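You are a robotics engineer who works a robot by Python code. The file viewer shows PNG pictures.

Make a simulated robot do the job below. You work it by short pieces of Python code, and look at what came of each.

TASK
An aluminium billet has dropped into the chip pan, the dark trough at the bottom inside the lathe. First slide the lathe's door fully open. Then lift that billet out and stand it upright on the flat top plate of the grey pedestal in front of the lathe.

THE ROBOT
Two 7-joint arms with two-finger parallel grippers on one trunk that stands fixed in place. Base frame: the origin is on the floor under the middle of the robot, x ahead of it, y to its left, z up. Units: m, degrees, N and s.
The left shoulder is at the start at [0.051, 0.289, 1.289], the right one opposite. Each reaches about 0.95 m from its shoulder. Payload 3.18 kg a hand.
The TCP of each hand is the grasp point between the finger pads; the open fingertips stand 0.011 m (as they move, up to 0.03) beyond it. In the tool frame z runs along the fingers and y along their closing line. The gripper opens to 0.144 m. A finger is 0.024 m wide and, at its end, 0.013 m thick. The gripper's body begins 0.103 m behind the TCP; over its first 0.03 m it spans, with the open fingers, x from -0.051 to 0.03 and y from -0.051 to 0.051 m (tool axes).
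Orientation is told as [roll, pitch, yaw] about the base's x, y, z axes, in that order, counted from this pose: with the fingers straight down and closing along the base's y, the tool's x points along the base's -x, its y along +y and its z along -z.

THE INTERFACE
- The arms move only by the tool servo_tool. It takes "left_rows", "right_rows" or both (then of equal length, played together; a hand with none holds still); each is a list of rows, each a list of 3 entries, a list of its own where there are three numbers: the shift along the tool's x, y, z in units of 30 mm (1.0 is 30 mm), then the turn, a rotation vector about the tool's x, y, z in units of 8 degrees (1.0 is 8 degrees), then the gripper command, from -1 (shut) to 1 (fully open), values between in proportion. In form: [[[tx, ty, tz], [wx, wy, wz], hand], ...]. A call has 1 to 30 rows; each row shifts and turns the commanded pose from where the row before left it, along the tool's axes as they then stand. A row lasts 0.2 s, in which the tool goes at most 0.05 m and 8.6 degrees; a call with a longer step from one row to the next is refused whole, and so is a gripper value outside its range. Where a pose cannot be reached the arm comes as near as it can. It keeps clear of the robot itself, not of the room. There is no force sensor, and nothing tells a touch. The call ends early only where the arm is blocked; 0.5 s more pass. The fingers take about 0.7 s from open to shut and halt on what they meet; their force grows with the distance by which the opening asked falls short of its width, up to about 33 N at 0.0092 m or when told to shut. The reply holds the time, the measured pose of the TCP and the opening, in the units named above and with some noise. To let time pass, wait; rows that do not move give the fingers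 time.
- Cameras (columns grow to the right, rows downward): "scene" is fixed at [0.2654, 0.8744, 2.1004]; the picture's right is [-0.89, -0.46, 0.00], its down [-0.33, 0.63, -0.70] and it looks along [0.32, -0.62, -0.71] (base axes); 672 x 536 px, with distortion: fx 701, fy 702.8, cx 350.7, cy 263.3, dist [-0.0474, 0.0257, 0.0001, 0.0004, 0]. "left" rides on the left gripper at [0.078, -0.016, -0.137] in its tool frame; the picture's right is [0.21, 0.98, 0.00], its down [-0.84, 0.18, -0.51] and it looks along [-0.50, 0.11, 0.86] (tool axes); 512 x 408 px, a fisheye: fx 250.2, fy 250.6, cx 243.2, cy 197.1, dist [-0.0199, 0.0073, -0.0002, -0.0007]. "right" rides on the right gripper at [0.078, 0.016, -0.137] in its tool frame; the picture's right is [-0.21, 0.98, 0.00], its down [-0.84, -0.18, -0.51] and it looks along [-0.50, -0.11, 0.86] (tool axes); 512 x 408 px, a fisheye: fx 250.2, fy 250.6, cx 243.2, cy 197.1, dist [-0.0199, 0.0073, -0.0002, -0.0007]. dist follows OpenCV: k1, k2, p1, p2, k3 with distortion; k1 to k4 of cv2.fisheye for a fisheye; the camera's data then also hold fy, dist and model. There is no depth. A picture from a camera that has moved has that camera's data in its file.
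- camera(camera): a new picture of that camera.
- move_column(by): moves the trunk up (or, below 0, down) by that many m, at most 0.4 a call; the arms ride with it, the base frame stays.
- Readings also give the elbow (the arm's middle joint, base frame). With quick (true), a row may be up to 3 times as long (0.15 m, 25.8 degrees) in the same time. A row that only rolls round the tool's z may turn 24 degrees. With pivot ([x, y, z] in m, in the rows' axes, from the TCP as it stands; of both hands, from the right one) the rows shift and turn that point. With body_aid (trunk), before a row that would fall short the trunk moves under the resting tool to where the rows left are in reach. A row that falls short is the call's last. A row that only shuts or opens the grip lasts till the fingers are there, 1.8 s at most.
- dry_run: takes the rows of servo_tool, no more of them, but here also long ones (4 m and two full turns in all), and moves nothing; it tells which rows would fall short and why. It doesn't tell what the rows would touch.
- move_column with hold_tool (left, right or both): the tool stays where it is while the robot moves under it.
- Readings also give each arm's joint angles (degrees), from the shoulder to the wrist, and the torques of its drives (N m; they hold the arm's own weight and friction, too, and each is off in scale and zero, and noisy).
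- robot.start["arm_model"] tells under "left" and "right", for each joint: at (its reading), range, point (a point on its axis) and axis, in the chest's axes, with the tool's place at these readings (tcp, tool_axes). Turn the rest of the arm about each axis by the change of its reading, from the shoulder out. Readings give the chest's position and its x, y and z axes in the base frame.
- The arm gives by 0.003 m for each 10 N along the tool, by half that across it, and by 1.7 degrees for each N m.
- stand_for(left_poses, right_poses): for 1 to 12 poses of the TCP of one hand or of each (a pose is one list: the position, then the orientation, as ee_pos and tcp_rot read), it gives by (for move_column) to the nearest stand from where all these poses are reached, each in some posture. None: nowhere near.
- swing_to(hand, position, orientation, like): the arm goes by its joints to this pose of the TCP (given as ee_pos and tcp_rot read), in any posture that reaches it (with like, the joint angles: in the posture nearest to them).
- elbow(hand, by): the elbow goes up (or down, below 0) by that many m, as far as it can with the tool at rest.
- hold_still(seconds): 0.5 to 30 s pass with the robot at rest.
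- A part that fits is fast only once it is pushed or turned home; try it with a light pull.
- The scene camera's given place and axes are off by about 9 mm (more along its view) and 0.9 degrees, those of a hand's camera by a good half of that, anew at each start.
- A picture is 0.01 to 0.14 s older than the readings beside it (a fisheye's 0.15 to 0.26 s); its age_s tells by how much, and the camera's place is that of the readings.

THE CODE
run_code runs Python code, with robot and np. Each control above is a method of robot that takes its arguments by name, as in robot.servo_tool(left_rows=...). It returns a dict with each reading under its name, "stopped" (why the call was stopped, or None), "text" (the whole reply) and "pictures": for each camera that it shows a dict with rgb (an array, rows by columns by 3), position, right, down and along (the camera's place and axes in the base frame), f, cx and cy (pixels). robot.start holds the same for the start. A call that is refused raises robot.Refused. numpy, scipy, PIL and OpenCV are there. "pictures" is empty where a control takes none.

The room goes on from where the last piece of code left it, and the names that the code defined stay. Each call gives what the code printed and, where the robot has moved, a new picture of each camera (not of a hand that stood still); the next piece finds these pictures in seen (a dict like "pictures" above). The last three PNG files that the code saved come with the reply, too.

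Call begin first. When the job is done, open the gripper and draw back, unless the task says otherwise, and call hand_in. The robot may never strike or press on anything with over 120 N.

Request:
begin()

```text
The code runs in /workdir/runs/start0.
time_s: 0.0
left_ee_pos: [0.3162, 0.131, 1.4085]
left_tcp_rot: [0.0, -0.1, 0.1]
left_opening: 0.1438
left_joint angles: [132.9, 29.0, -75.5, 103.8, -98.0, 142.6, -146.9]
left_joint torques: [14.74, -1.09, 6.91, -6.48, -0.1, 0.07, 0.0]
left_elbow: [0.2902, 0.4398, 1.5217]
right_ee_pos: [0.3144, -0.1358, 1.4203]
right_tcp_rot: [0.1, 0.1, 0.0]
right_opening: 0.1436
right_joint angles: [127.7, 27.2, -67.2, 102.2, -111.2, 156.4, -153.9]
right_joint torques: [16.38, 0.51, 5.69, -7.12, 0.33, 0.07, 0.21]
right_elbow: [0.3094, -0.4309, 1.5032]
trunk travel left (down, up): [-0.369, 0.0]
chest position: [0.0309, 0.0002, 1.2896]
chest axes: [[1.0, 0.0004, -0.0029], [-0.0004, 1.0, 0.0], [0.0029, 0.0, 1.0]]
at 0 s; pictures: scene, right, left
```

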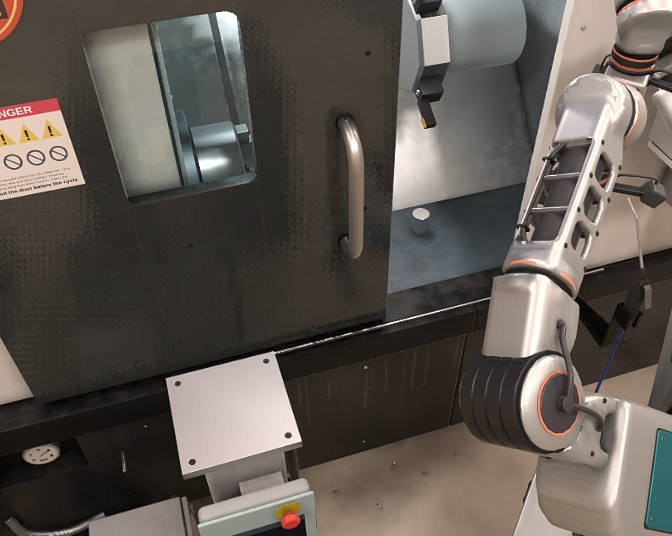

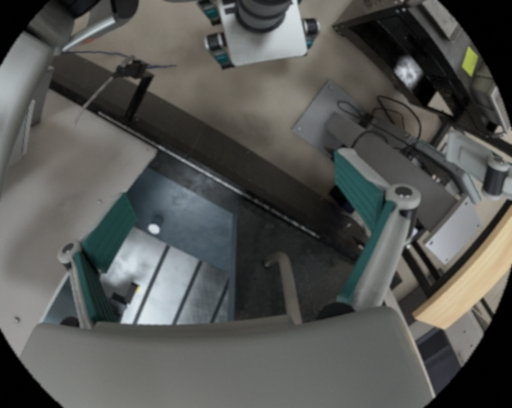

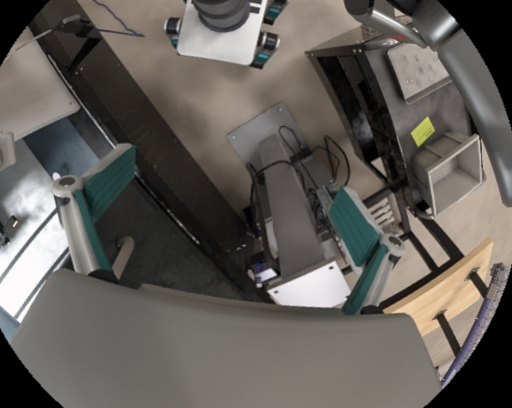

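```python
import json
from PIL import Image
s=robot.start
print(s.keys())
print(s['text'])
for k,v in s['pictures'].items():
    print(k,{a:b for a,b in v.items() if a!='rgb'})
print(s['arm_model'])
for k in ['scene','left','right']:
    im=Image.fromarray(s['pictures'][k]['rgb']); im=im.resize((im.width*2,im.height*2),Image.LANCZOS); im.save(f'{k}.png')
```

```text
dict_keys(['stopped', 'text', 'time_s', 'left_ee_pos', 'left_tcp_rot', 'left_opening', 'left_joint angles', 'left_joint torques', 'left_elbow', 'right_ee_pos', 'right_tcp_rot', 'right_opening', 'right_joint angles', 'right_joint torques', 'right_elbow', 'trunk travel left (down, up)', 'chest position', 'chest axes', 'pictures', 'arm_model'])
time_s: 0.0
left_ee_pos: [0.3162, 0.131, 1.4085]
left_tcp_rot: [0.0, -0.1, 0.1]
left_opening: 0.1438
left_joint angles: [132.9, 29.0, -75.5, 103.8, -98.0, 142.6, -146.9]
left_joint torques: [14.74, -1.09, 6.91, -6.48, -0.1, 0.07, 0.0]
left_elbow: [0.2902, 0.4398, 1.5217]
right_ee_pos: [0.3144, -0.1358, 1.4203]
right_tcp_rot: [0.1, 0.1, 0.0]
right_opening: 0.1436
right_joint angles: [127.7, 27.2, -67.2, 102.2, -111.2, 156.4, -153.9]
right_joint torques: [16.38, 0.51, 5.69, -7.12, 0.33, 0.07, 0.21]
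right_elbow: [0.3094, -0.4309, 1.5032]
trunk travel left (down, up): [-0.369, 0.0]
chest position: [0.0309, 0.0002, 1.2896]
chest axes: [[1.0, 0.0004, -0.0029], [-0.0004, 1.0, 0.0], [0.0029, 0.0, 1.0]]
scene {'position': array([0.2654, 0.8744, 2.1004]), 'right': array([-0.8883, -0.4592,  0.    ]), 'down': array([-0.328 ,  0.6345, -0.6999]), 'along': array([ 0.3214, -0.6217, -0.7143]), 'f': 701.0, 'cx': 350.7, 'cy': 263.3, 'fy': 702.8, 'dist': array([-0.0474,  0.0257,  0.0001,  0.0004,  0.    ]), 'model': 'radial', 'age_s': 0.019}
right {'position': array([ 0.2361, -0.1193,  1.5576]), 'right': array([2.080e-01, 9.781e-01, 9.000e-04]), 'down': array([ 0.8426, -0.1796,  0.5077]), 'along': array([ 0.4968, -0.1048, -0.8615]), 'f': 250.2, 'cx': 243.2, 'cy': 197.1, 'fy': 250.6, 'dist': array([-0.0199,  0.0073, -0.0002, -0.0007]), 'model': 'fisheye', 'age_s': 0.167}
left {'position': array([0.2375, 0.1146, 1.5457]), 'right': array([-2.095e-01,  9.778e-01,  2.000e-04]), 'down': array([0.8428, 0.1805, 0.5071]), 'along': array([ 0.4959,  0.1063, -0.8619]), 'f': 250.2, 'cx': 243.2, 'cy': 197.1, 'fy': 250.6, 'dist': array([-0.0199,  0.0073, -0.0002, -0.0007]), 'model': 'fisheye', 'age_s': 0.195}
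{'left': {'at': [132.88, 28.98, -75.51, 103.78, -98.04, 142.64, -146.92], 'range': [[-66.0, 170.0], [-23.0, 147.0], [-147.0, 147.0], [2.0, 144.0], [-164.0, 164.0], [-164.0, 164.0], [-172.0, 172.0]], 'point': [[0.02, 0.2156, 0.0], [0.02, 0.2886, 0.0], [0.09, 0.3415, 0.065], [0.2588, 0.4385, 0.2324], [0.2812, 0.346, 0.2914], [0.2848, 0.1317, 0.3706], [0.285, 0.1317, 0.3156]], 'axis': [[0.0, -1.0, 0.0], [-0.6805, 0.0, 0.7328], [-0.641, -0.4846, -0.5952], [0.7477, -0.2189, -0.6269], [-0.0158, 0.938, -0.3463], [0.4708, 0.7262, 0.5011], [-0.0026, 0.0005, 1.0]], 'slides': [False, False, False, False, False, False, False], 'tcp': [0.2855, 0.1316, 0.1196], 'tool_axes': [[-1.0, -0.0008, -0.0026], [-0.0008, 1.0, -0.0005], [0.0026, -0.0005, -1.0]]}, 'right': {'at': [127.71, 27.21, -67.16, 102.2, -111.16, 156.42, -153.94], 'range': [[-66.0, 170.0], [-23.0, 147.0], [-147.0, 147.0], [2.0, 144.0], [-164.0, 164.0], [-164.0, 164.0], [-172.0, 172.0]], 'point': [[0.02, -0.2156, 0.0], [0.02, -0.2886, 0.0], [0.0968, -0.3385, 0.0594], [0.2791, -0.4294, 0.2157], [0.2953, -0.3414, 0.283], [0.2828, -0.1363, 0.3829], [0.2829, -0.1363, 0.3279]], 'axis': [[0.0, -1.0, 0.0], [0.6117, 0.0, -0.7911], [0.7036, -0.4572, 0.544], [-0.7041, -0.3453, 0.6205], [-0.055, 0.8977, 0.4371], [-0.3791, 0.7779, -0.5011], [0.003, 0.0003, -1.0]], 'slides': [False, False, False, False, False, False, False], 'tcp': [0.2835, -0.1362, 0.1319], 'tool_axes': [[-1.0, -0.0003, -0.003], [-0.0003, 1.0, 0.0003], [0.003, 0.0003, -1.0]]}}
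at 0 s; pictures: scene.png, left.png, right.png
```

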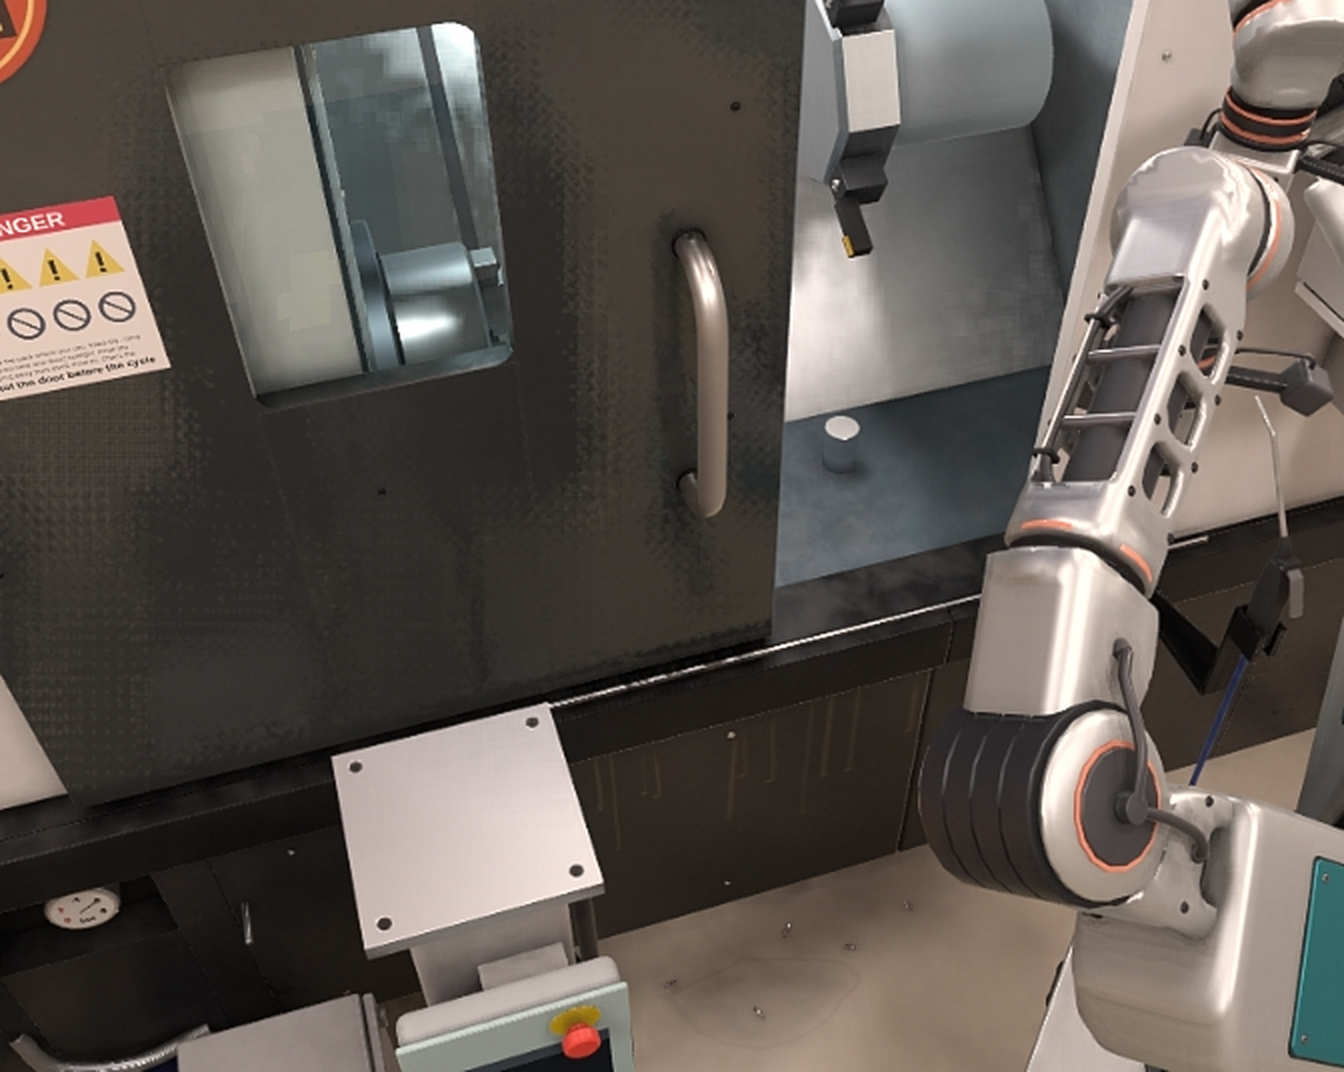

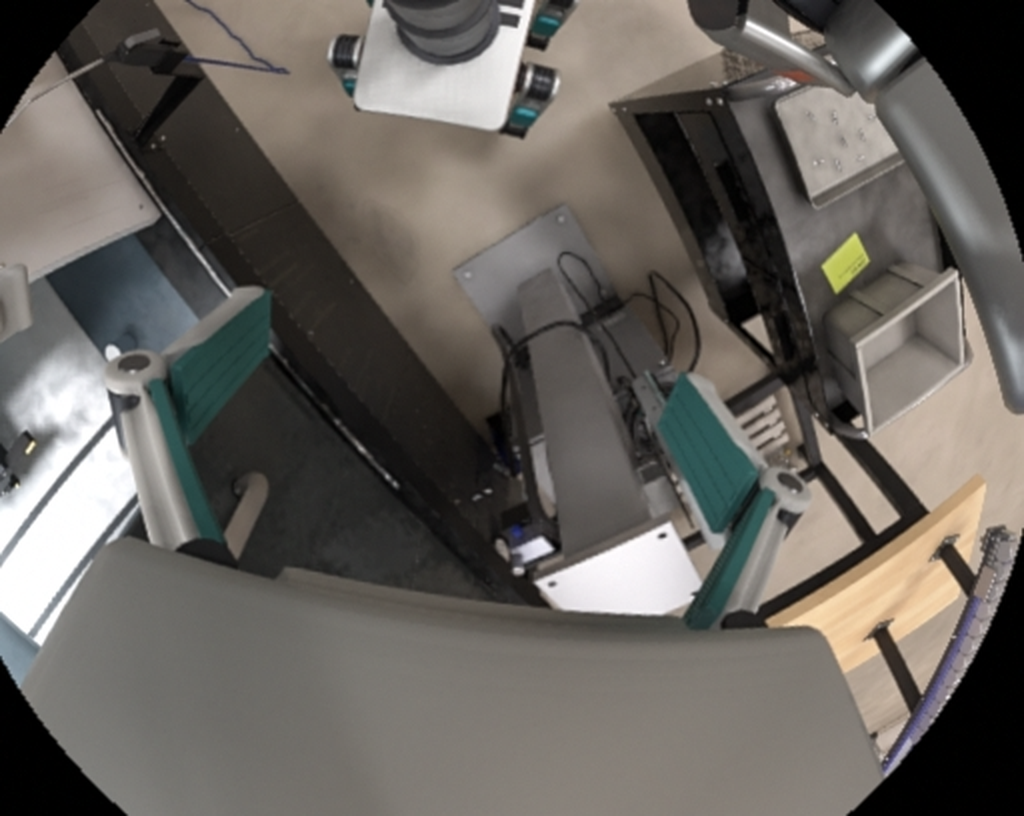

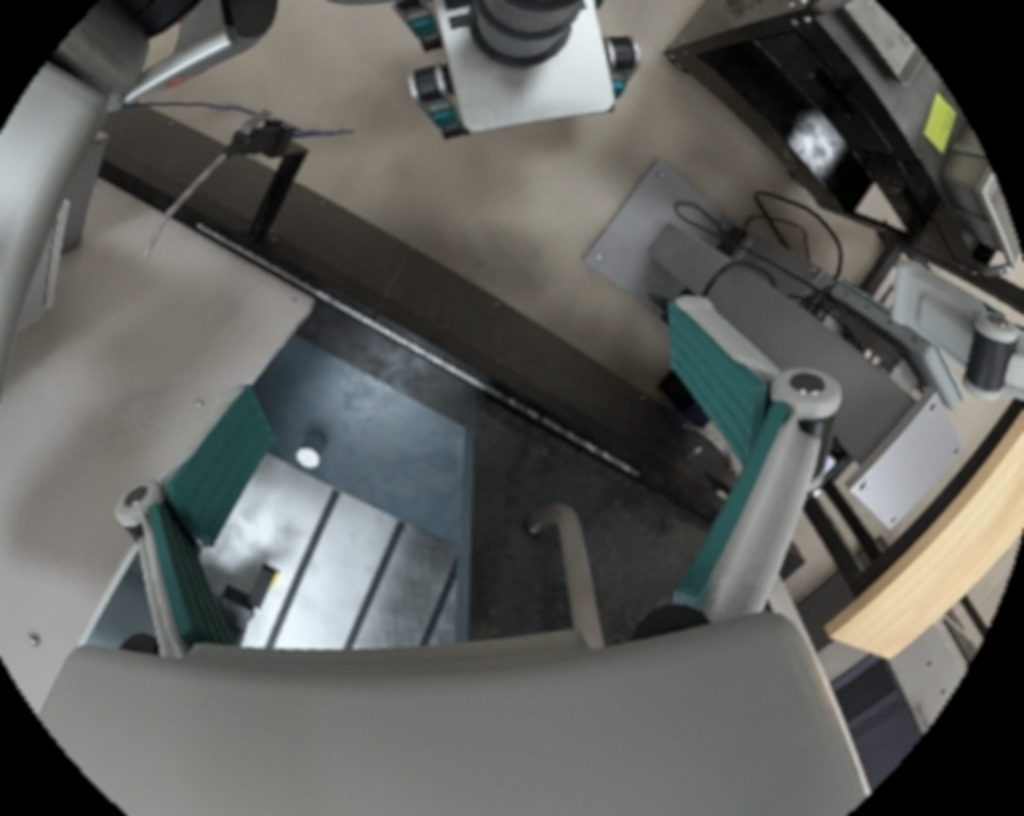

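```python
import cv2
from scipy.spatial.transform import Rotation as Rot
np.set_printoptions(precision=4,suppress=True)
def Kof(p): return np.array([[p['f'],0,p['cx']],[0,p.get('fy',p['f']),p['cy']],[0,0,1.]])
def Rof(p): return np.array([p['right'],p['down'],p['along']]).T
def ray(p,u,v):
    if p['model']=='fisheye':
        x=(u-p['cx'])/p['f']; y=(v-p['cy'])/p['fy']; td=np.hypot(x,y); k=p['dist']; t=td
        for _ in range(20):
            t=td/(1+k[0]*t**2+k[1]*t**4+k[2]*t**6+k[3]*t**8)
        d=np.array([np.sin(t)*x/max(td,1e-9),np.sin(t)*y/max(td,1e-9),np.cos(t)])
    else:
        q=cv2.undistortPoints(np.array([[[u,v]]],float),Kof(p),np.array(p['dist'])).ravel()
        d=np.array([q[0],q[1],1.]); d/=np.linalg.norm(d)
    d=Rof(p)@d
    return np.array(p['position']),d/np.linalg.norm(d)
def proj(p,P):
    P=np.atleast_2d(P); c=(P-p['position'])@Rof(p)
    if p['model']=='fisheye':
        r=np.hypot(c[:,0],c[:,1]); t=np.arctan2(r,c[:,2]); k=p['dist']
        td=t*(1+k[0]*t**2+k[1]*t**4+k[2]*t**6+k[3]*t**8)
        return np.stack([p['cx']+p['f']*td*c[:,0]/r,p['cy']+p['fy']*td*c[:,1]/r],1)
    q,_=cv2.projectPoints(c,np.zeros(3),np.zeros(3),Kof(p),np.array(p['dist']))
    return q.reshape(-1,2)
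def tri(*obs):
    A=np.zeros((3,3));b=np.zeros(3);rs=[ray(*o) for o in obs]
    for o,d in rs:
        M=np.eye(3)-np.outer(d,d);A+=M;b+=M@o
    P=np.linalg.solve(A,b)
    return P,[round(float(np.linalg.norm(np.cross(P-o,d))),4) for o,d in rs]
def onz(p,u,v,z):
    o,d=ray(p,u,v); return o+d*(z-o[2])/d[2]
def onplane(p,u,v,P0,n):
    o,d=ray(p,u,v); return o+d*((P0-o)@n)/(d@n)
def crop(p,box,sc,name,grid=20,gain=1.0,pts=None):
    from PIL import ImageDraw
    a=p['rgb']
    if gain!=1: a=(255*(a/255.)**(1/gain)).astype(np.uint8)
    im=Image.fromarray(a).crop(box); im=im.resize((im.width*sc,im.height*sc),Image.BICUBIC)
    d=ImageDraw.Draw(im)
    if grid:
      for x in range((box[0]//grid+1)*grid,box[2],grid):
        X=(x-box[0]+.5)*sc; d.line([(X,0),(X,8)],fill=(255,255,0)); d.text((X+2,8),str(x),fill=(255,255,0))
      for y in range((box[1]//grid+1)*grid,box[3],grid):
        Y=(y-box[1]+.5)*sc; d.line([(0,Y),(8,Y)],fill=(255,255,0)); d.text((10,Y-4),str(y),fill=(255,255,0))
    if pts is not None:
        for q in proj(p,pts):
            X=(q[0]-box[0]+.5)*sc;Y=(q[1]-box[1]+.5)*sc; d.ellipse([X-2,Y-2,X+2,Y+2],outline=(255,0,0))
    im.save(name)
S0=s['pictures']['scene'];L0=s['pictures']['left'];R0=s['pictures']['right']
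def h(u,v): return (u/2-.25,v/2-.25)
print('billet top',tri((S0,*h(842,428)),(R0,*h(307,458))))
print('handle low base',tri((S0,*h(688,485)),(R0,*h(535,525)),(L0,*h(240,487))))
print('plate holes',tri((S0,*h(532,722)),(R0,*h(862,486)),(L0,*h(552,584))))
print('plate holes',tri((S0,*h(576,871)),(R0,*h(934,405)),(L0,*h(662,536))))
print('plate holes',tri((S0,*h(355,767)),(R0,*h(893,519))))
print('plate holes',tri((S0,*h(384,923)),(R0,*h(957,451))))
print('door bottom corner',tri((S0,*h(772,640)),(R0,*h(475,390))))
print('tool tip',tri((S0,*h(848,247)),(R0,*h(274,579)),(L0,*h(29,446))))
print('opening corner',tri((R0,*h(315,300)),(L0,*h(160,217))))
print('rail end',tri((R0,*h(198,226)),(S0,*h(1207,539))))
```

```text
billet top (array([ 0.8261, -0.6767,  0.661 ]), [0.008, 0.008])
handle low base (array([ 0.8207, -0.1672,  0.9791]), [0.0097, 0.0061, 0.0105])
plate holes (array([0.72  , 0.3089, 1.1497]), [0.0061, 0.005, 0.006])
plate holes (array([0.6111, 0.4166, 1.1518]), [0.0033, 0.005, 0.0066])
plate holes (array([0.8232, 0.4178, 1.1523]), [0.0052, 0.0052])
plate holes (array([0.7144, 0.5243, 1.157 ]), [0.0031, 0.0031])
door bottom corner (array([ 0.7432, -0.2514,  0.6426]), [0.0037, 0.0037])
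tool tip (array([ 0.8156, -0.6248,  1.0401]), [0.0172, 0.0095, 0.0108])
opening corner (array([ 0.4728, -0.5132,  0.6639]), [0.0021, 0.0021])
rail end (array([ 0.2542, -0.7527,  0.6026]), [0.0047, 0.0047])
at 0 s; pictures: none, as the robot has not moved
```

```python
crop(S0,(300,60,560,360),4,'a.png',gain=1.4)
crop(R0,(40,90,340,340),4,'b.png',gain=1.4)
def rpy2R(rpy):
    return Rot.from_euler('xyz',rpy,degrees=True).as_matrix()@np.diag([-1.,1,-1])
def R2rpy(R):
    return Rot.from_matrix(R@np.diag([-1.,1,-1])).as_euler('xyz',degrees=True)
def Rfrom(z,y):
    z=np.array(z,float);z/=np.linalg.norm(z);y=np.array(y,float);y-=z*(y@z);y/=np.linalg.norm(y)
    return np.array([np.cross(y,z),y,z]).T
e=np.array([0.718,0.696,0]);n=np.array([0.696,-0.718,0]);up=np.array([0,0,1.])
def sf(hand,poses):
    try:
        r=robot.stand_for(**{hand+'_poses':[list(map(float,list(p)+list(R2rpy(R)))) for p,R in poses]})
        return r['text']
    except robot.Refused as ex: return 'REF '+str(ex)
B=np.array([0.826,-0.677,0.65])
for tilt in [0,20,35,50,70]:
    z=-up*np.cos(np.radians(tilt))+n*np.sin(np.radians(tilt))
    print(tilt,sf('right',[(B,Rfrom(z,e))]))
H=np.array([0.77,-0.12,1.12])
for d in [0,0.2,0.3,0.4,0.5]:
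  for hand in ['left','right']:
    print(d,hand,sf(hand,[(H+d*e,Rfrom([1,-0.2,0],[0,1,0]))]))
```

```text
0 by: None
20 by: None
35 by: -0.3
50 by: -0.3
70 by: -0.3
code3:23: UserWarning: Gimbal lock detected. Setting third angle to zero since it is not possible to uniquely determine all angles.
  print(d,hand,sf(hand,[(H+d*e,Rfrom([1,-0.2,0],[0,1,0]))]))
0 left by: -0.2
0 right by: 0.0
0.2 left by: -0.2
0.2 right by: None
0.3 left by: -0.3
0.3 right by: None
0.4 left by: -0.3
0.4 right by: None
0.5 left by: None
0.5 right by: None
at 0 s; pictures: scene, a.png, b.png
```

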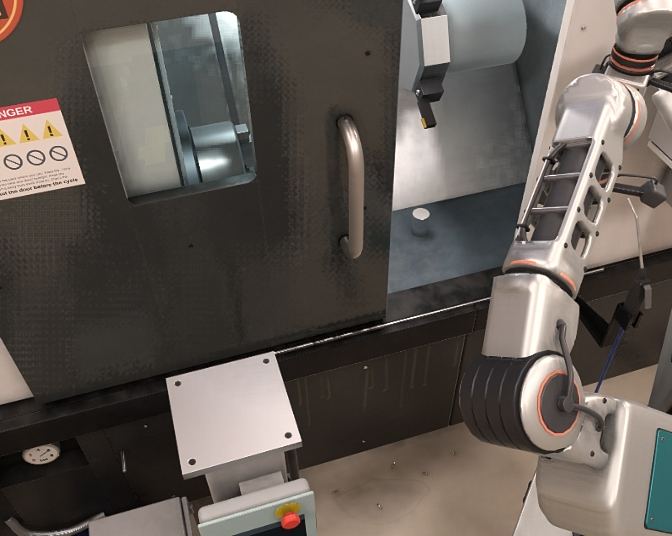

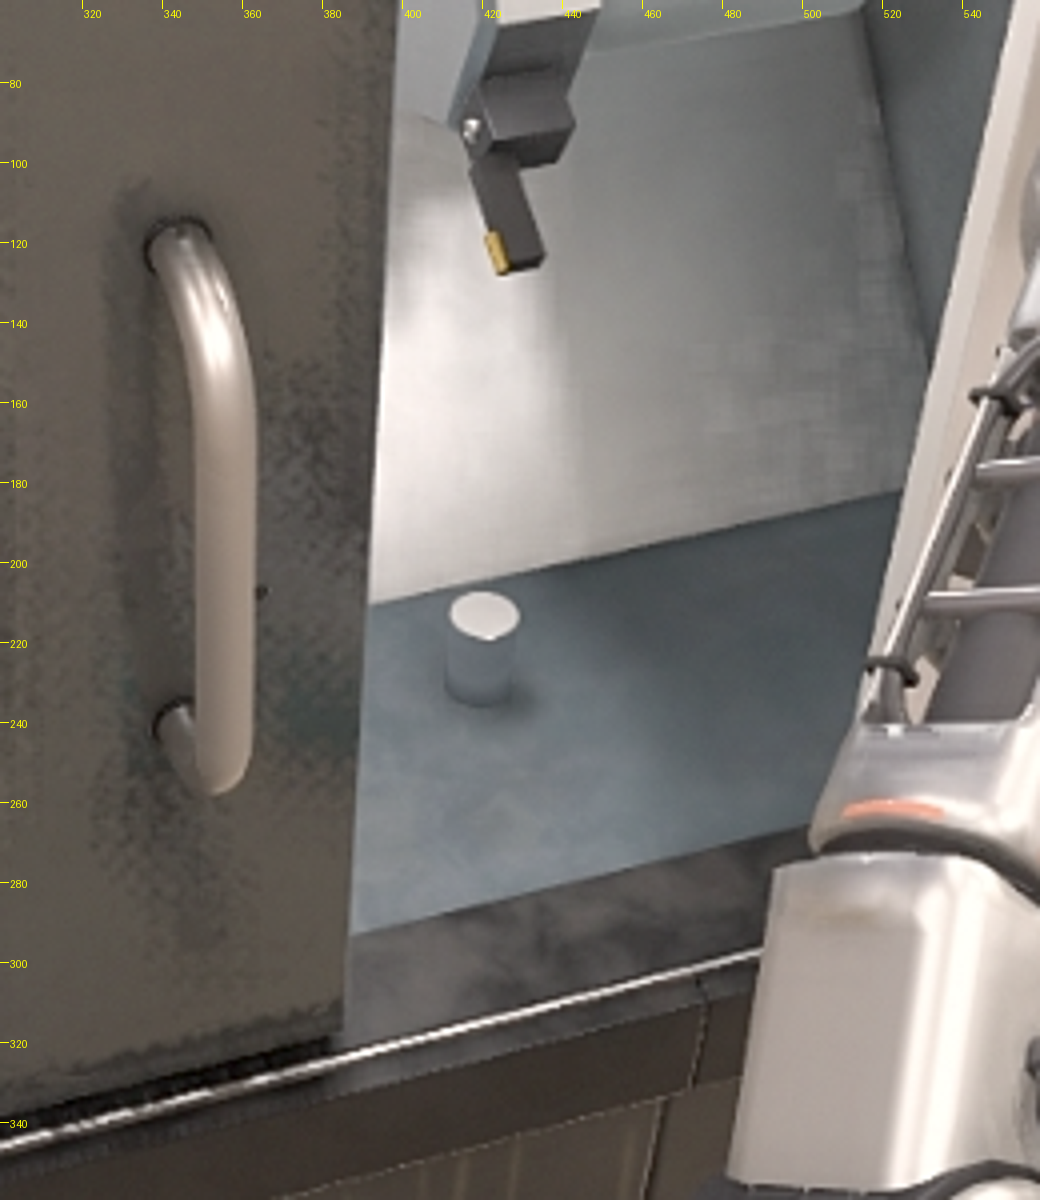

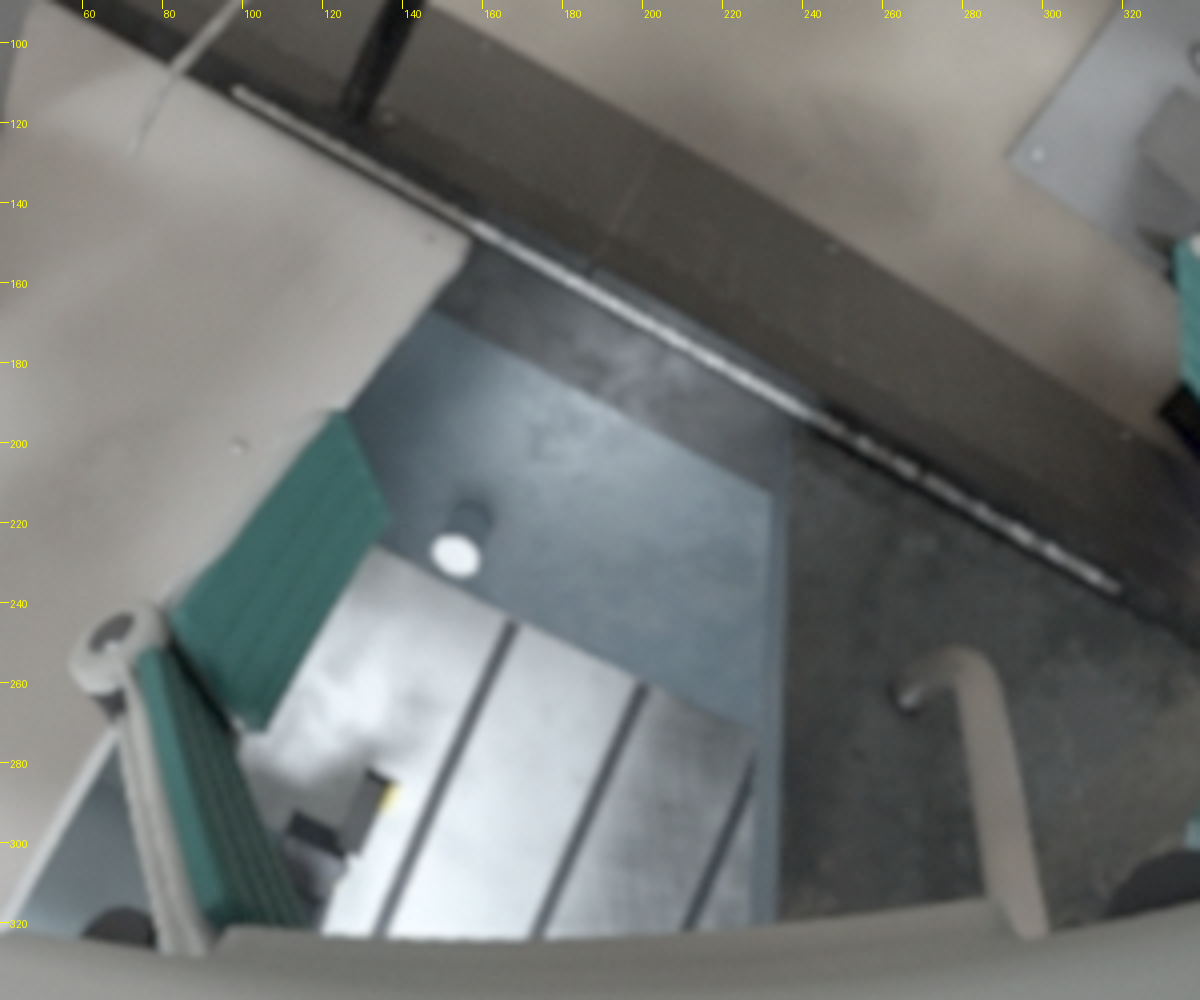

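```python
import warnings; warnings.filterwarnings('ignore')
last=dict(s)
def upd(r):
    for k,v in r.items():
        if k not in('pictures',): last[k]=v
    return r
def pose(hand): return np.array(last[hand+'_ee_pos'],float),rpy2R(last[hand+'_tcp_rot'])
grip={'left':1.0,'right':1.0}
def mkrows(p0,R0_,p1,R1,g,step=0.03,ang=6.,nmin=1):
    rv=Rot.from_matrix(R0_.T@R1).as_rotvec()
    N=int(max(nmin,np.ceil(np.linalg.norm(p1-p0)/step),np.ceil(np.degrees(np.linalg.norm(rv))/ang)))
    rows=[];R=R0_.copy();dR=Rot.from_rotvec(rv/N).as_matrix()
    for i in range(N):
        t=R.T@(p1-p0)/N/0.03
        rows.append([t.tolist(),(np.degrees(rv/N)/8).tolist(),float(g)])
        R=R@dR
    return rows
def pathrows(hand,wps,g=None,step=0.03,ang=6.,start=None):
    p,R=pose(hand) if start is None else start
    rows=[]
    for q,Q in wps:
        q=np.array(q,float); Q=R if Q is None else Q
        rows+=mkrows(p,R,q,Q,grip[hand] if g is None else g,step,ang); p,R=q,Q
    return rows
def show(hand=None):
    for hd in ([hand] if hand else ['left','right']):
        print(hd,'pos',last[hd+'_ee_pos'],'rot',last[hd+'_tcp_rot'],'open',last[hd+'_opening'],'\n  q',last[hd+'_joint angles'],'\n  tq',last[hd+'_joint torques'],'elbow',last[hd+'_elbow'])
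    print('t',last['time_s'],'chest',last['chest position'],last['chest axes'][0],'travel',last['trunk travel left (down, up)'],'stopped',last['stopped'])
def go(hand,wps,g=None,step=0.03,ang=6.,**kw):
    rows=pathrows(hand,wps,g,step,ang)
    if g is not None: grip[hand]=g
    for i in range(0,len(rows),30):
        r=upd(robot.servo_tool(**{hand+'_rows':rows[i:i+30]},**kw))
        if r['stopped']: print('STOP',r['stopped']); break
    return r
def dry(hand,wps,step=0.1,ang=15.):
    rows=pathrows(hand,wps,None,step,ang)
    try: return robot.dry_run(**{hand+'_rows':rows})['text']
    except robot.Refused as ex: return 'REF '+str(ex)
def setgrip(hand,g,nrows=1):
    grip[hand]=g
    return upd(robot.servo_tool(**{hand+'_rows':[[[0,0,0],[0,0,0],float(g)]]*nrows}))
def cam(c):
    r=robot.camera(camera=c); return r['pictures'][c]
AM=s['arm_model']
def fk(hand,q,chest=None):
    m=AM[hand]; T=np.eye(4); pts=[]
    for i in range(7):
        p=np.array(m['point'][i]);a=np.array(m['axis'][i]);a=a/np.linalg.norm(a)
        pts.append(T[:3,:3]@p+T[:3,3])
        R=Rot.from_rotvec(a*np.radians(q[i]-m['at'][i])).as_matrix()
        Ti=np.eye(4);Ti[:3,:3]=R;Ti[:3,3]=p-R@p; T=T@Ti
    pts.append(T[:3,:3]@np.array(m['tcp'])+T[:3,3])
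    Rt=T[:3,:3]@np.array(m['tool_axes']).T
    cp,cR=(np.array(last['chest position']),np.array(last['chest axes']).T) if chest is None else chest
    return np.array(pts)@cR.T+cp,cR@Rt
print(fk('left',last['left_joint angles']))
PC=np.array([0.717,0.417,1.2])
for tilt in [35,50,70,90]:
    d=np.array([0.69,0.72,0])
    z=-up*np.cos(np.radians(tilt))+d*np.sin(np.radians(tilt))
    print('ped',tilt,sf('right',[(PC,Rfrom(z,np.cross(up,d)))]))
for tilt in [35,50,70]:
    z=-up*np.cos(np.radians(tilt))+n*np.sin(np.radians(tilt))
    print('left billet',tilt,sf('left',[(B,Rfrom(z,e))]))
print(robot.stand_for(right_poses=[list(map(float,list(B)+list(R2rpy(Rfrom(n-up,e)))))]))
```

```text
(array([[0.0508, 0.2158, 1.2895],
       [0.0508, 0.2888, 1.2895],
       [0.1209, 0.3418, 1.3544],
       [0.2901, 0.4389, 1.5213],
       [0.3126, 0.3464, 1.5803],
       [0.3165, 0.1321, 1.6595],
       [0.3166, 0.1321, 1.6045],
       [0.3166, 0.1319, 1.4085]]), array([[-1.    , -0.0009,  0.0001],
       [-0.0009,  1.    , -0.0009],
       [-0.0001, -0.0009, -1.    ]]))
ped 35 by: None
ped 50 by: None
ped 70 by: None
ped 90 by: None
left billet 35 by: None
left billet 50 by: None
left billet 70 by: None
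{'stopped': None, 'text': 'by: -0.3', 'by': -0.3, 'pictures': {}}
at 0 s; pictures: scene
```

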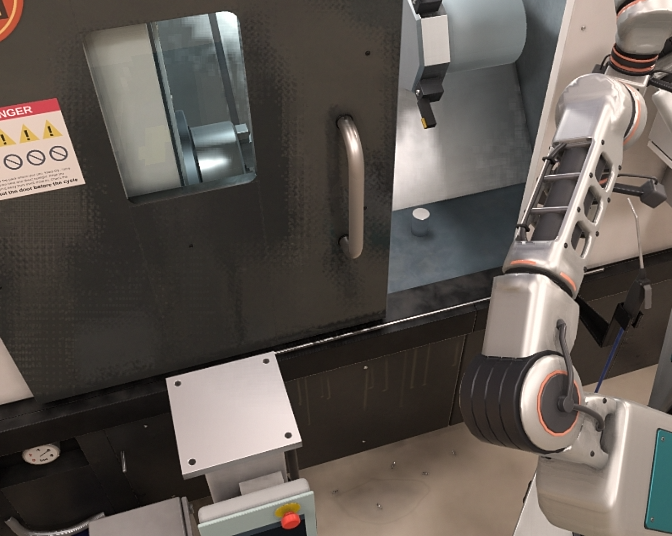

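```python
def Rz(a): return Rot.from_euler('z',a,degrees=True).as_matrix()
def Ry(a): return Rot.from_euler('y',a,degrees=True).as_matrix()
def Rx(a): return Rot.from_euler('x',a,degrees=True).as_matrix()
D=np.diag([-1.,1,-1])
pr,Rr=pose('right'); pl,Rl=pose('left')
Rr1=Rz(-70)@Ry(-30)@D; pr1=pr+[0,0,.25]+Rr1[:,2]*.25+[0,-0.02,-0.03]
Rl1=Rz(10)@Ry(-30)@D; pl1=pl+[0,0,.25]+Rl1[:,2]*.25+[0,0.05,-0.0]
print(pr1,pl1)
print(dry('right',[(pr1,Rr1)])); print(dry('left',[(pl1,Rl1)]))
```

```text
[ 0.3572 -0.2733  1.4238] [0.4393 0.2027 1.442 ]
every row is in reach
every row is in reach
at 0 s; pictures: scene
```

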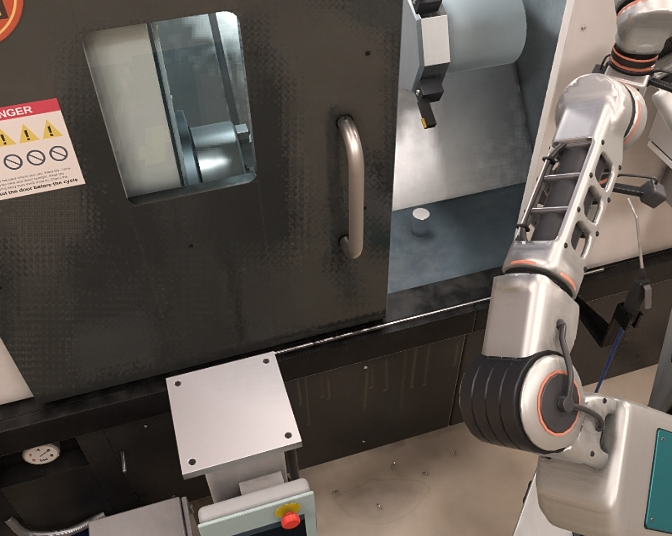

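```python
go('left',[(pl1,Rl1)]); 
go('right',[(pr+[0,-0.05,0],Rz(-35)@Ry(-12)@D)]); show()
```

```text
STOP stopped in row 4 (right hand): the arm was blocked; the commanded pose is now the measured one
left pos [0.4382, 0.2039, 1.4412] rot [-0.2, -30.0, 10.0] open 0.1438 
  q [141.6, 37.6, -86.2, 107.5, -118.8, 133.4, -148.4] 
  tq [13.15, -2.88, 7.06, -6.61, -0.75, -0.48, 0.05] elbow [0.2399, 0.4845, 1.5317]
right pos [0.3147, -0.1478, 1.4201] rot [-0.8, -2.9, -9.1] open 0.1436 
  q [131.7, 29.6, -71.0, 104.3, -107.9, 152.5, -144.1] 
  tq [15.32, 1.3, 5.52, -7.06, 0.23, 0.05, 0.21] elbow [0.2899, -0.4428, 1.5184]
t 2.9 chest [0.0296, 0.0004, 1.2902] [1.0, 0.0, -0.0033] travel [-0.37, -0.001] stopped stopped in row 4 (right hand): the arm was blocked; the commanded pose is now the measured one
at 3 s; pictures: scene, right, left
```

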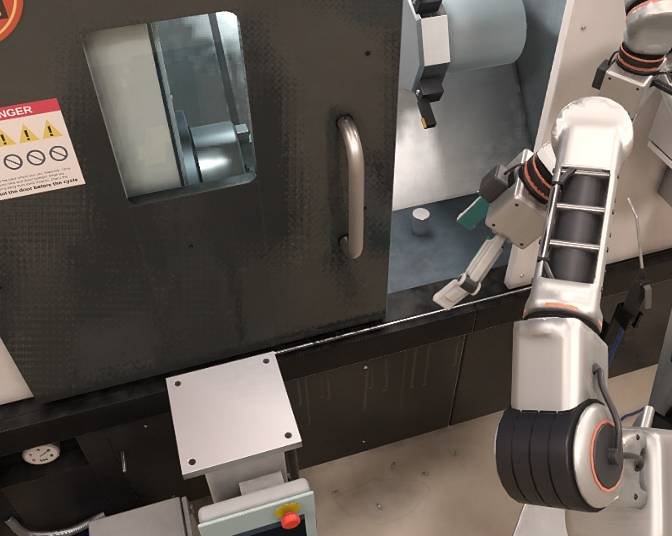

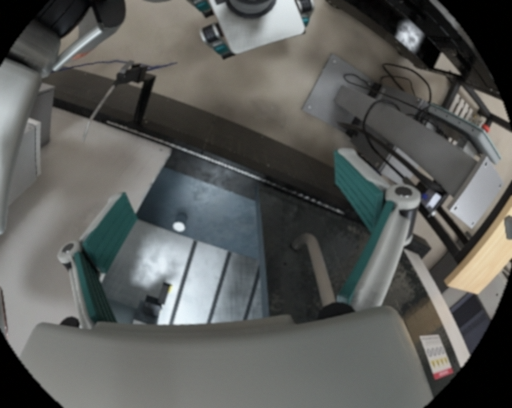

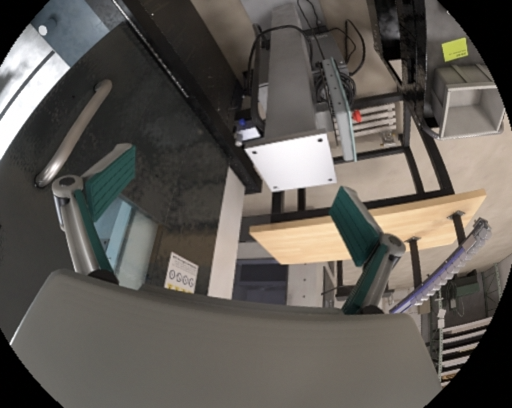

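```python
S1=seen['scene'];R1=seen['right'];L1=seen['left']
crop(R1,(0,0,200,340),3,'a.png',gain=1.3)
crop(S1,(500,0,672,300),4,'b.png',gain=1.2)
crop(L1,(0,0,512,408),2,'c.png',gain=1.2)
print(fk('right',last['right_joint angles'])[0])
print(last['text'])
```

```text
[[ 0.0496 -0.2152  1.2902]
 [ 0.0496 -0.2882  1.2902]
 [ 0.1207 -0.3421  1.3532]
 [ 0.2908 -0.4422  1.5174]
 [ 0.3082 -0.352   1.5814]
 [ 0.3011 -0.142   1.6713]
 [ 0.3038 -0.1433  1.6164]
 [ 0.3137 -0.1476  1.4207]]
time_s: 2.9
left_ee_pos: [0.4382, 0.2039, 1.4412]
left_tcp_rot: [-0.2, -30.0, 10.0]
left_opening: 0.1438
left_joint angles: [141.6, 37.6, -86.2, 107.5, -118.8, 133.4, -148.4]
left_joint torques: [13.15, -2.88, 7.06, -6.61, -0.75, -0.48, 0.05]
left_elbow: [0.2399, 0.4845, 1.5317]
right_ee_pos: [0.3147, -0.1478, 1.4201]
right_tcp_rot: [-0.8, -2.9, -9.1]
right_opening: 0.1436
right_joint angles: [131.7, 29.6, -71.0, 104.3, -107.9, 152.5, -144.1]
right_joint torques: [15.32, 1.3, 5.52, -7.06, 0.23, 0.05, 0.21]
right_elbow: [0.2899, -0.4428, 1.5184]
right joints allow a turn about the tool's z of: [320.0, -30.0]
trunk travel left (down, up): [-0.37, -0.001]
chest position: [0.0296, 0.0004, 1.2902]
chest axes: [[1.0, 0.0, -0.0033], [0.0, 1.0, -0.0004], [0.0033, 0.0004, 1.0]]
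stopped in row 4 (right hand): the arm was blocked; the commanded pose is now the measured one
at 3 s; pictures: a.png, b.png, c.png
```

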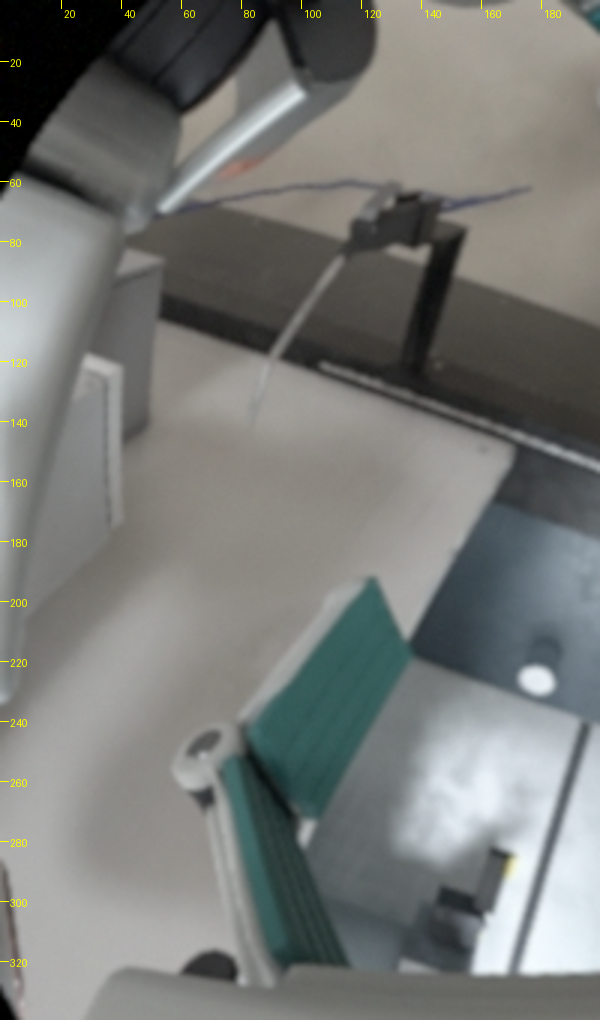

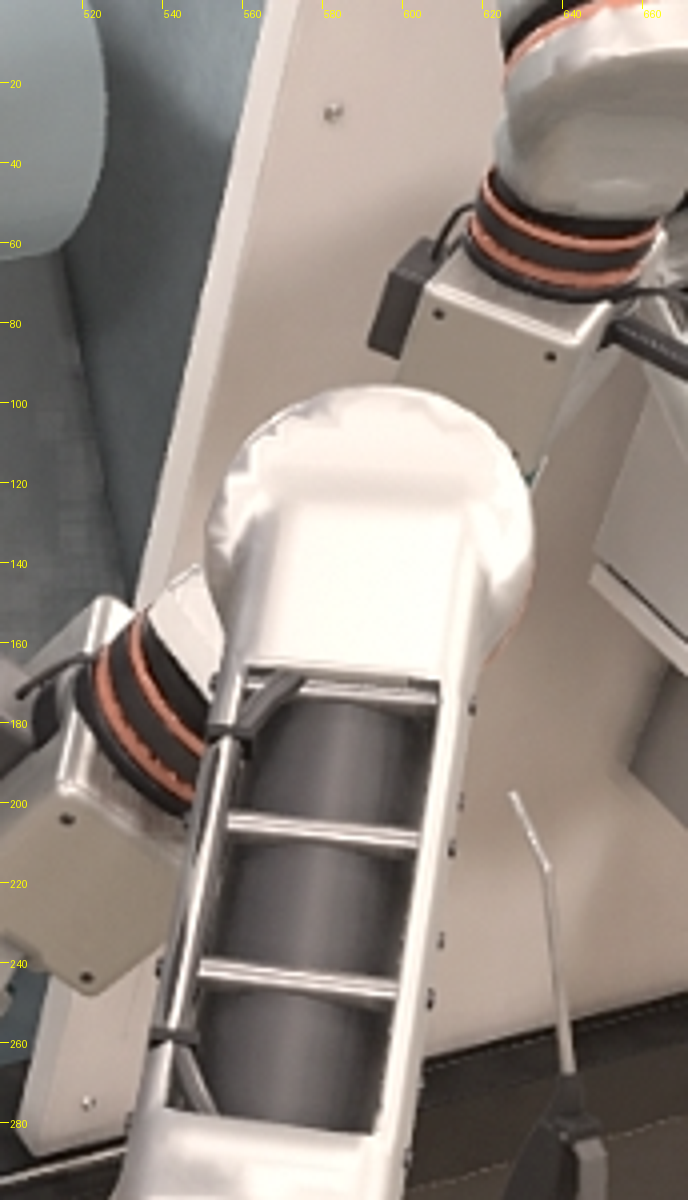

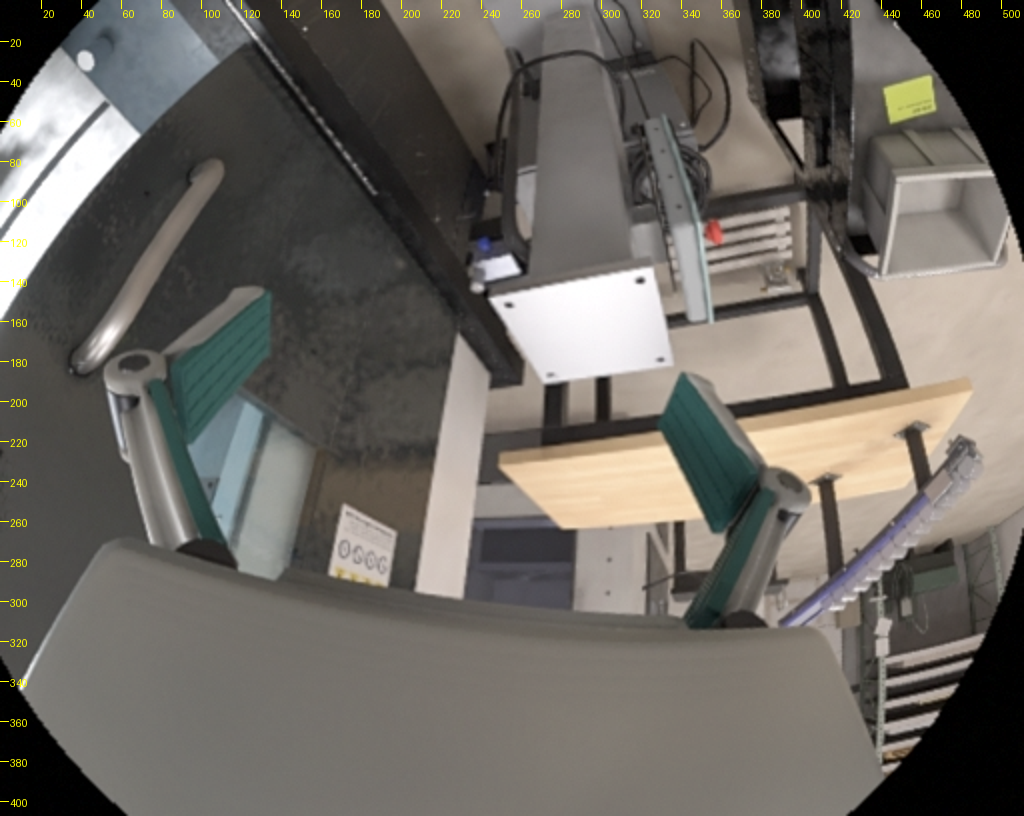

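```python
def L(P): P=np.array(P); return np.array([P@e,P@n,P[2]])
for o in [((S1,647,144),(R1,39,175)),((S1,657,192),(R1,49,141)),((S1,628,198),(R1,84,138))]:
    P,er=tri(*o);print(P,er,L(P))
for uv in [(40,122),(54,87)]:
    o,d=ray(R1,*uv)
    for z in [1.0,1.1,1.2,1.3]:
        P=onz(R1,*uv,z);print(uv,P,L(P))
print('elbow',L(last['right_elbow']))
```

```text
[ 0.2591 -0.8731  0.9772] [0.0044, 0.0044] [-0.4217  0.8073  0.9772]
[ 0.184  -0.8878  0.8285] [0.0096, 0.0096] [-0.4858  0.7655  0.8285]
[ 0.2537 -0.5613  1.0214] [0.009, 0.009] [-0.2085  0.5795  1.0214]
(40, 122) [ 0.1235 -0.7008  1.    ] [-0.3991  0.5892  1.    ]
(40, 122) [ 0.1436 -0.5949  1.1   ] [-0.3109  0.527   1.1   ]
(40, 122) [ 0.1636 -0.4889  1.2   ] [-0.2228  0.4649  1.2   ]
(40, 122) [ 0.1836 -0.383   1.3   ] [-0.1347  0.4028  1.3   ]
(54, 87) [ 0.073  -0.5877  1.    ] [-0.3566  0.4727  1.    ]
(54, 87) [ 0.1022 -0.5022  1.1   ] [-0.2762  0.4317  1.1   ]
(54, 87) [ 0.1314 -0.4168  1.2   ] [-0.1957  0.3907  1.2   ]
(54, 87) [ 0.1606 -0.3313  1.3   ] [-0.1153  0.3497  1.3   ]
elbow [-0.1     0.5197  1.5184]
at 3 s; pictures: none, as the robot has not moved
```

```python
def camR(hand,Rt):
    a=np.array([[0.21,0.98,0],[-0.84,0.18,-0.51],[-0.5,0.11,0.86]]) if hand=='left' else np.array([[-0.21,0.98,0],[-0.84,-0.18,-0.51],[-0.5,-0.11,0.86]])
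    return (Rt@a.T).T
pl,Rl=pose('left')
W=pl-Rl[:,2]*0.25
print(W)
for z,y in [((0.45,-0.75,-0.5),(0.2,0.6,-0.75)),((0.45,-0.75,-0.5),(0.6,0.7,-0.4)),((0.5,-0.8,-0.3),(0.0,0.3,-0.9))]:
    Rt=Rfrom(z,y); P=W+[0.03,0.05,-0.08]+Rt[:,2]*0.25
    print(P,camR('left',Rt)[2],Rt[:,0],dry('left',[(P,Rt)]))
```

```text
[0.3149 0.1831 1.6577]
[0.4566 0.0469 1.4536] [ 0.8422 -0.4515 -0.2976] [-0.8727 -0.2403 -0.425 ] every row is in reach
[0.4566 0.0469 1.4536] [ 0.774  -0.6273 -0.0953] [-0.6429  0.1187 -0.7567] every row is in reach
[0.4712 0.031  1.5019] [ 0.8641 -0.4176 -0.2841] [-0.8629 -0.4794 -0.1598] every row is in reach
at 3 s; pictures: scene
```

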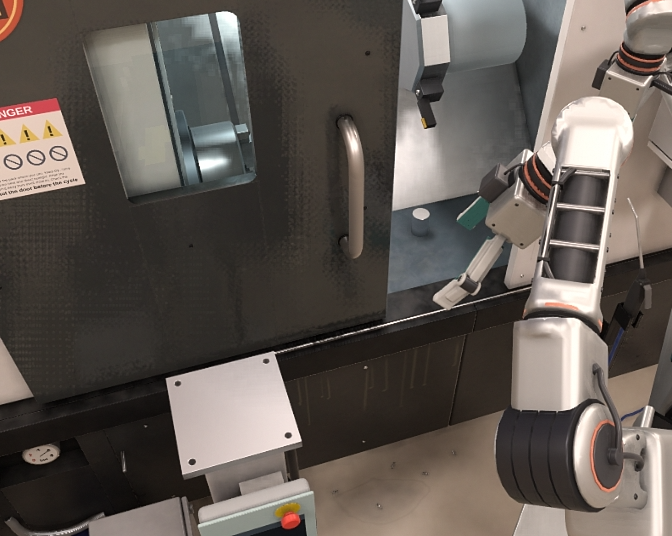

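```python
Ra=Rl@Rz(-80); Rb=Rl@Rz(-140)
zt=np.array([0.45,-0.85,-0.25]); Rt=Rfrom(zt,np.cross(zt,up))
print(Rt, camR('left',Rt))
Pt=np.array([0.50,0.08,1.50])
wps=[(pl,Ra),(pl,Rb),(Pt,Rt)]
print(dry('left',wps))
go('left',wps[:2],ang=8); show('left')
```

```text
[[ 0.1177 -0.8838  0.4528]
 [-0.2223 -0.4679 -0.8554]
 [ 0.9678  0.     -0.2516]] [[-0.8414 -0.5052  0.2032]
 [-0.4889  0.5388 -0.6847]
 [ 0.2334 -0.6759 -0.7003]]
every row is in reach
left pos [0.4381, 0.2037, 1.4429] rot [-20.5, 22.8, 145.6] open 0.1438 
  q [135.9, 37.0, -78.9, 107.5, -128.1, 142.2, -13.2] 
  tq [14.66, -2.41, 6.65, -6.72, -0.65, -0.55, 0.02] elbow [0.2624, 0.4822, 1.5155]
t 7.0 chest [0.0297, 0.0003, 1.2901] [1.0, 0.0, -0.0033] travel [-0.37, -0.001] stopped None
at 7 s; pictures: scene, left
```

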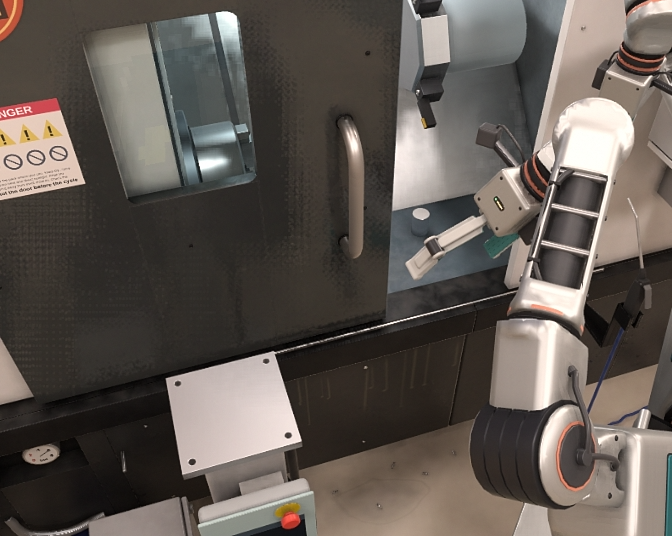

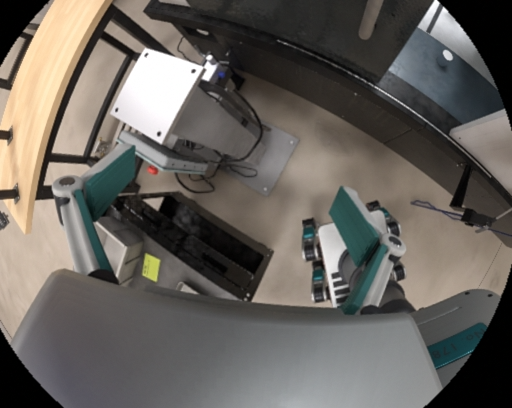

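```python
L2=seen['left']
zt=np.array([0.40,-0.90,-0.05]); Rt=Rfrom(zt,np.cross(zt,up))
Pt=np.array([0.50,0.08,1.52])
print(dry('left',[(Pt,Rt)]))
go('left',[(Pt,Rt)],ang=6); show()
```

```text
every row is in reach
left pos [0.501, 0.0818, 1.5178] rot [8.3, 87.0, 122.6] open 0.1438 
  q [76.4, 34.1, -23.7, 116.4, -113.1, 73.0, -7.2] 
  tq [18.81, 1.48, 7.06, -1.33, -0.44, -1.15, 0.03] elbow [0.3596, 0.484, 1.2426]
right pos [0.3146, -0.1478, 1.42] rot [-0.8, -2.9, -9.1] open 0.1436 
  q [131.8, 29.6, -71.0, 104.2, -107.8, 152.5, -144.2] 
  tq [16.37, 0.46, 5.22, -7.25, 0.26, 0.04, 0.25] elbow [0.2907, -0.4437, 1.5168]
t 11.0 chest [0.0308, 0.0008, 1.2903] [1.0, 0.0, -0.0032] travel [-0.37, -0.001] stopped None
at 11 s; pictures: scene, left
```

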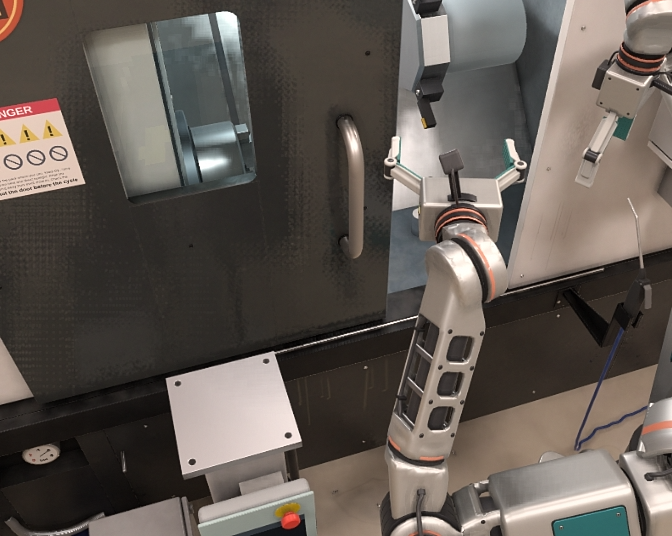

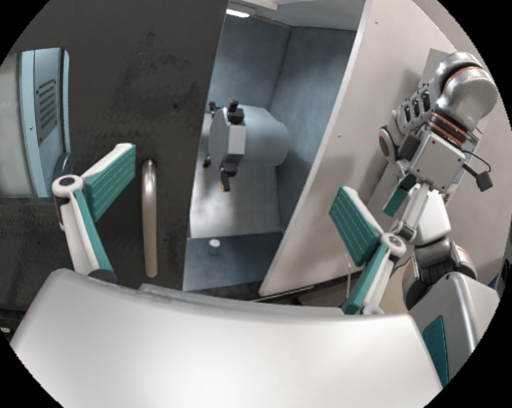

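```python
L3=seen['left'];S3=seen['scene']
crop(L3,(330,20,512,330),4,'a.png',pts=fk('right',last['right_joint angles'])[0])
crop(L3,(120,0,380,310),4,'b.png')
crop(L2,(80,0,340,240),4,'c.png')
```

```text
at 11 s; pictures: a.png, b.png, c.png
```

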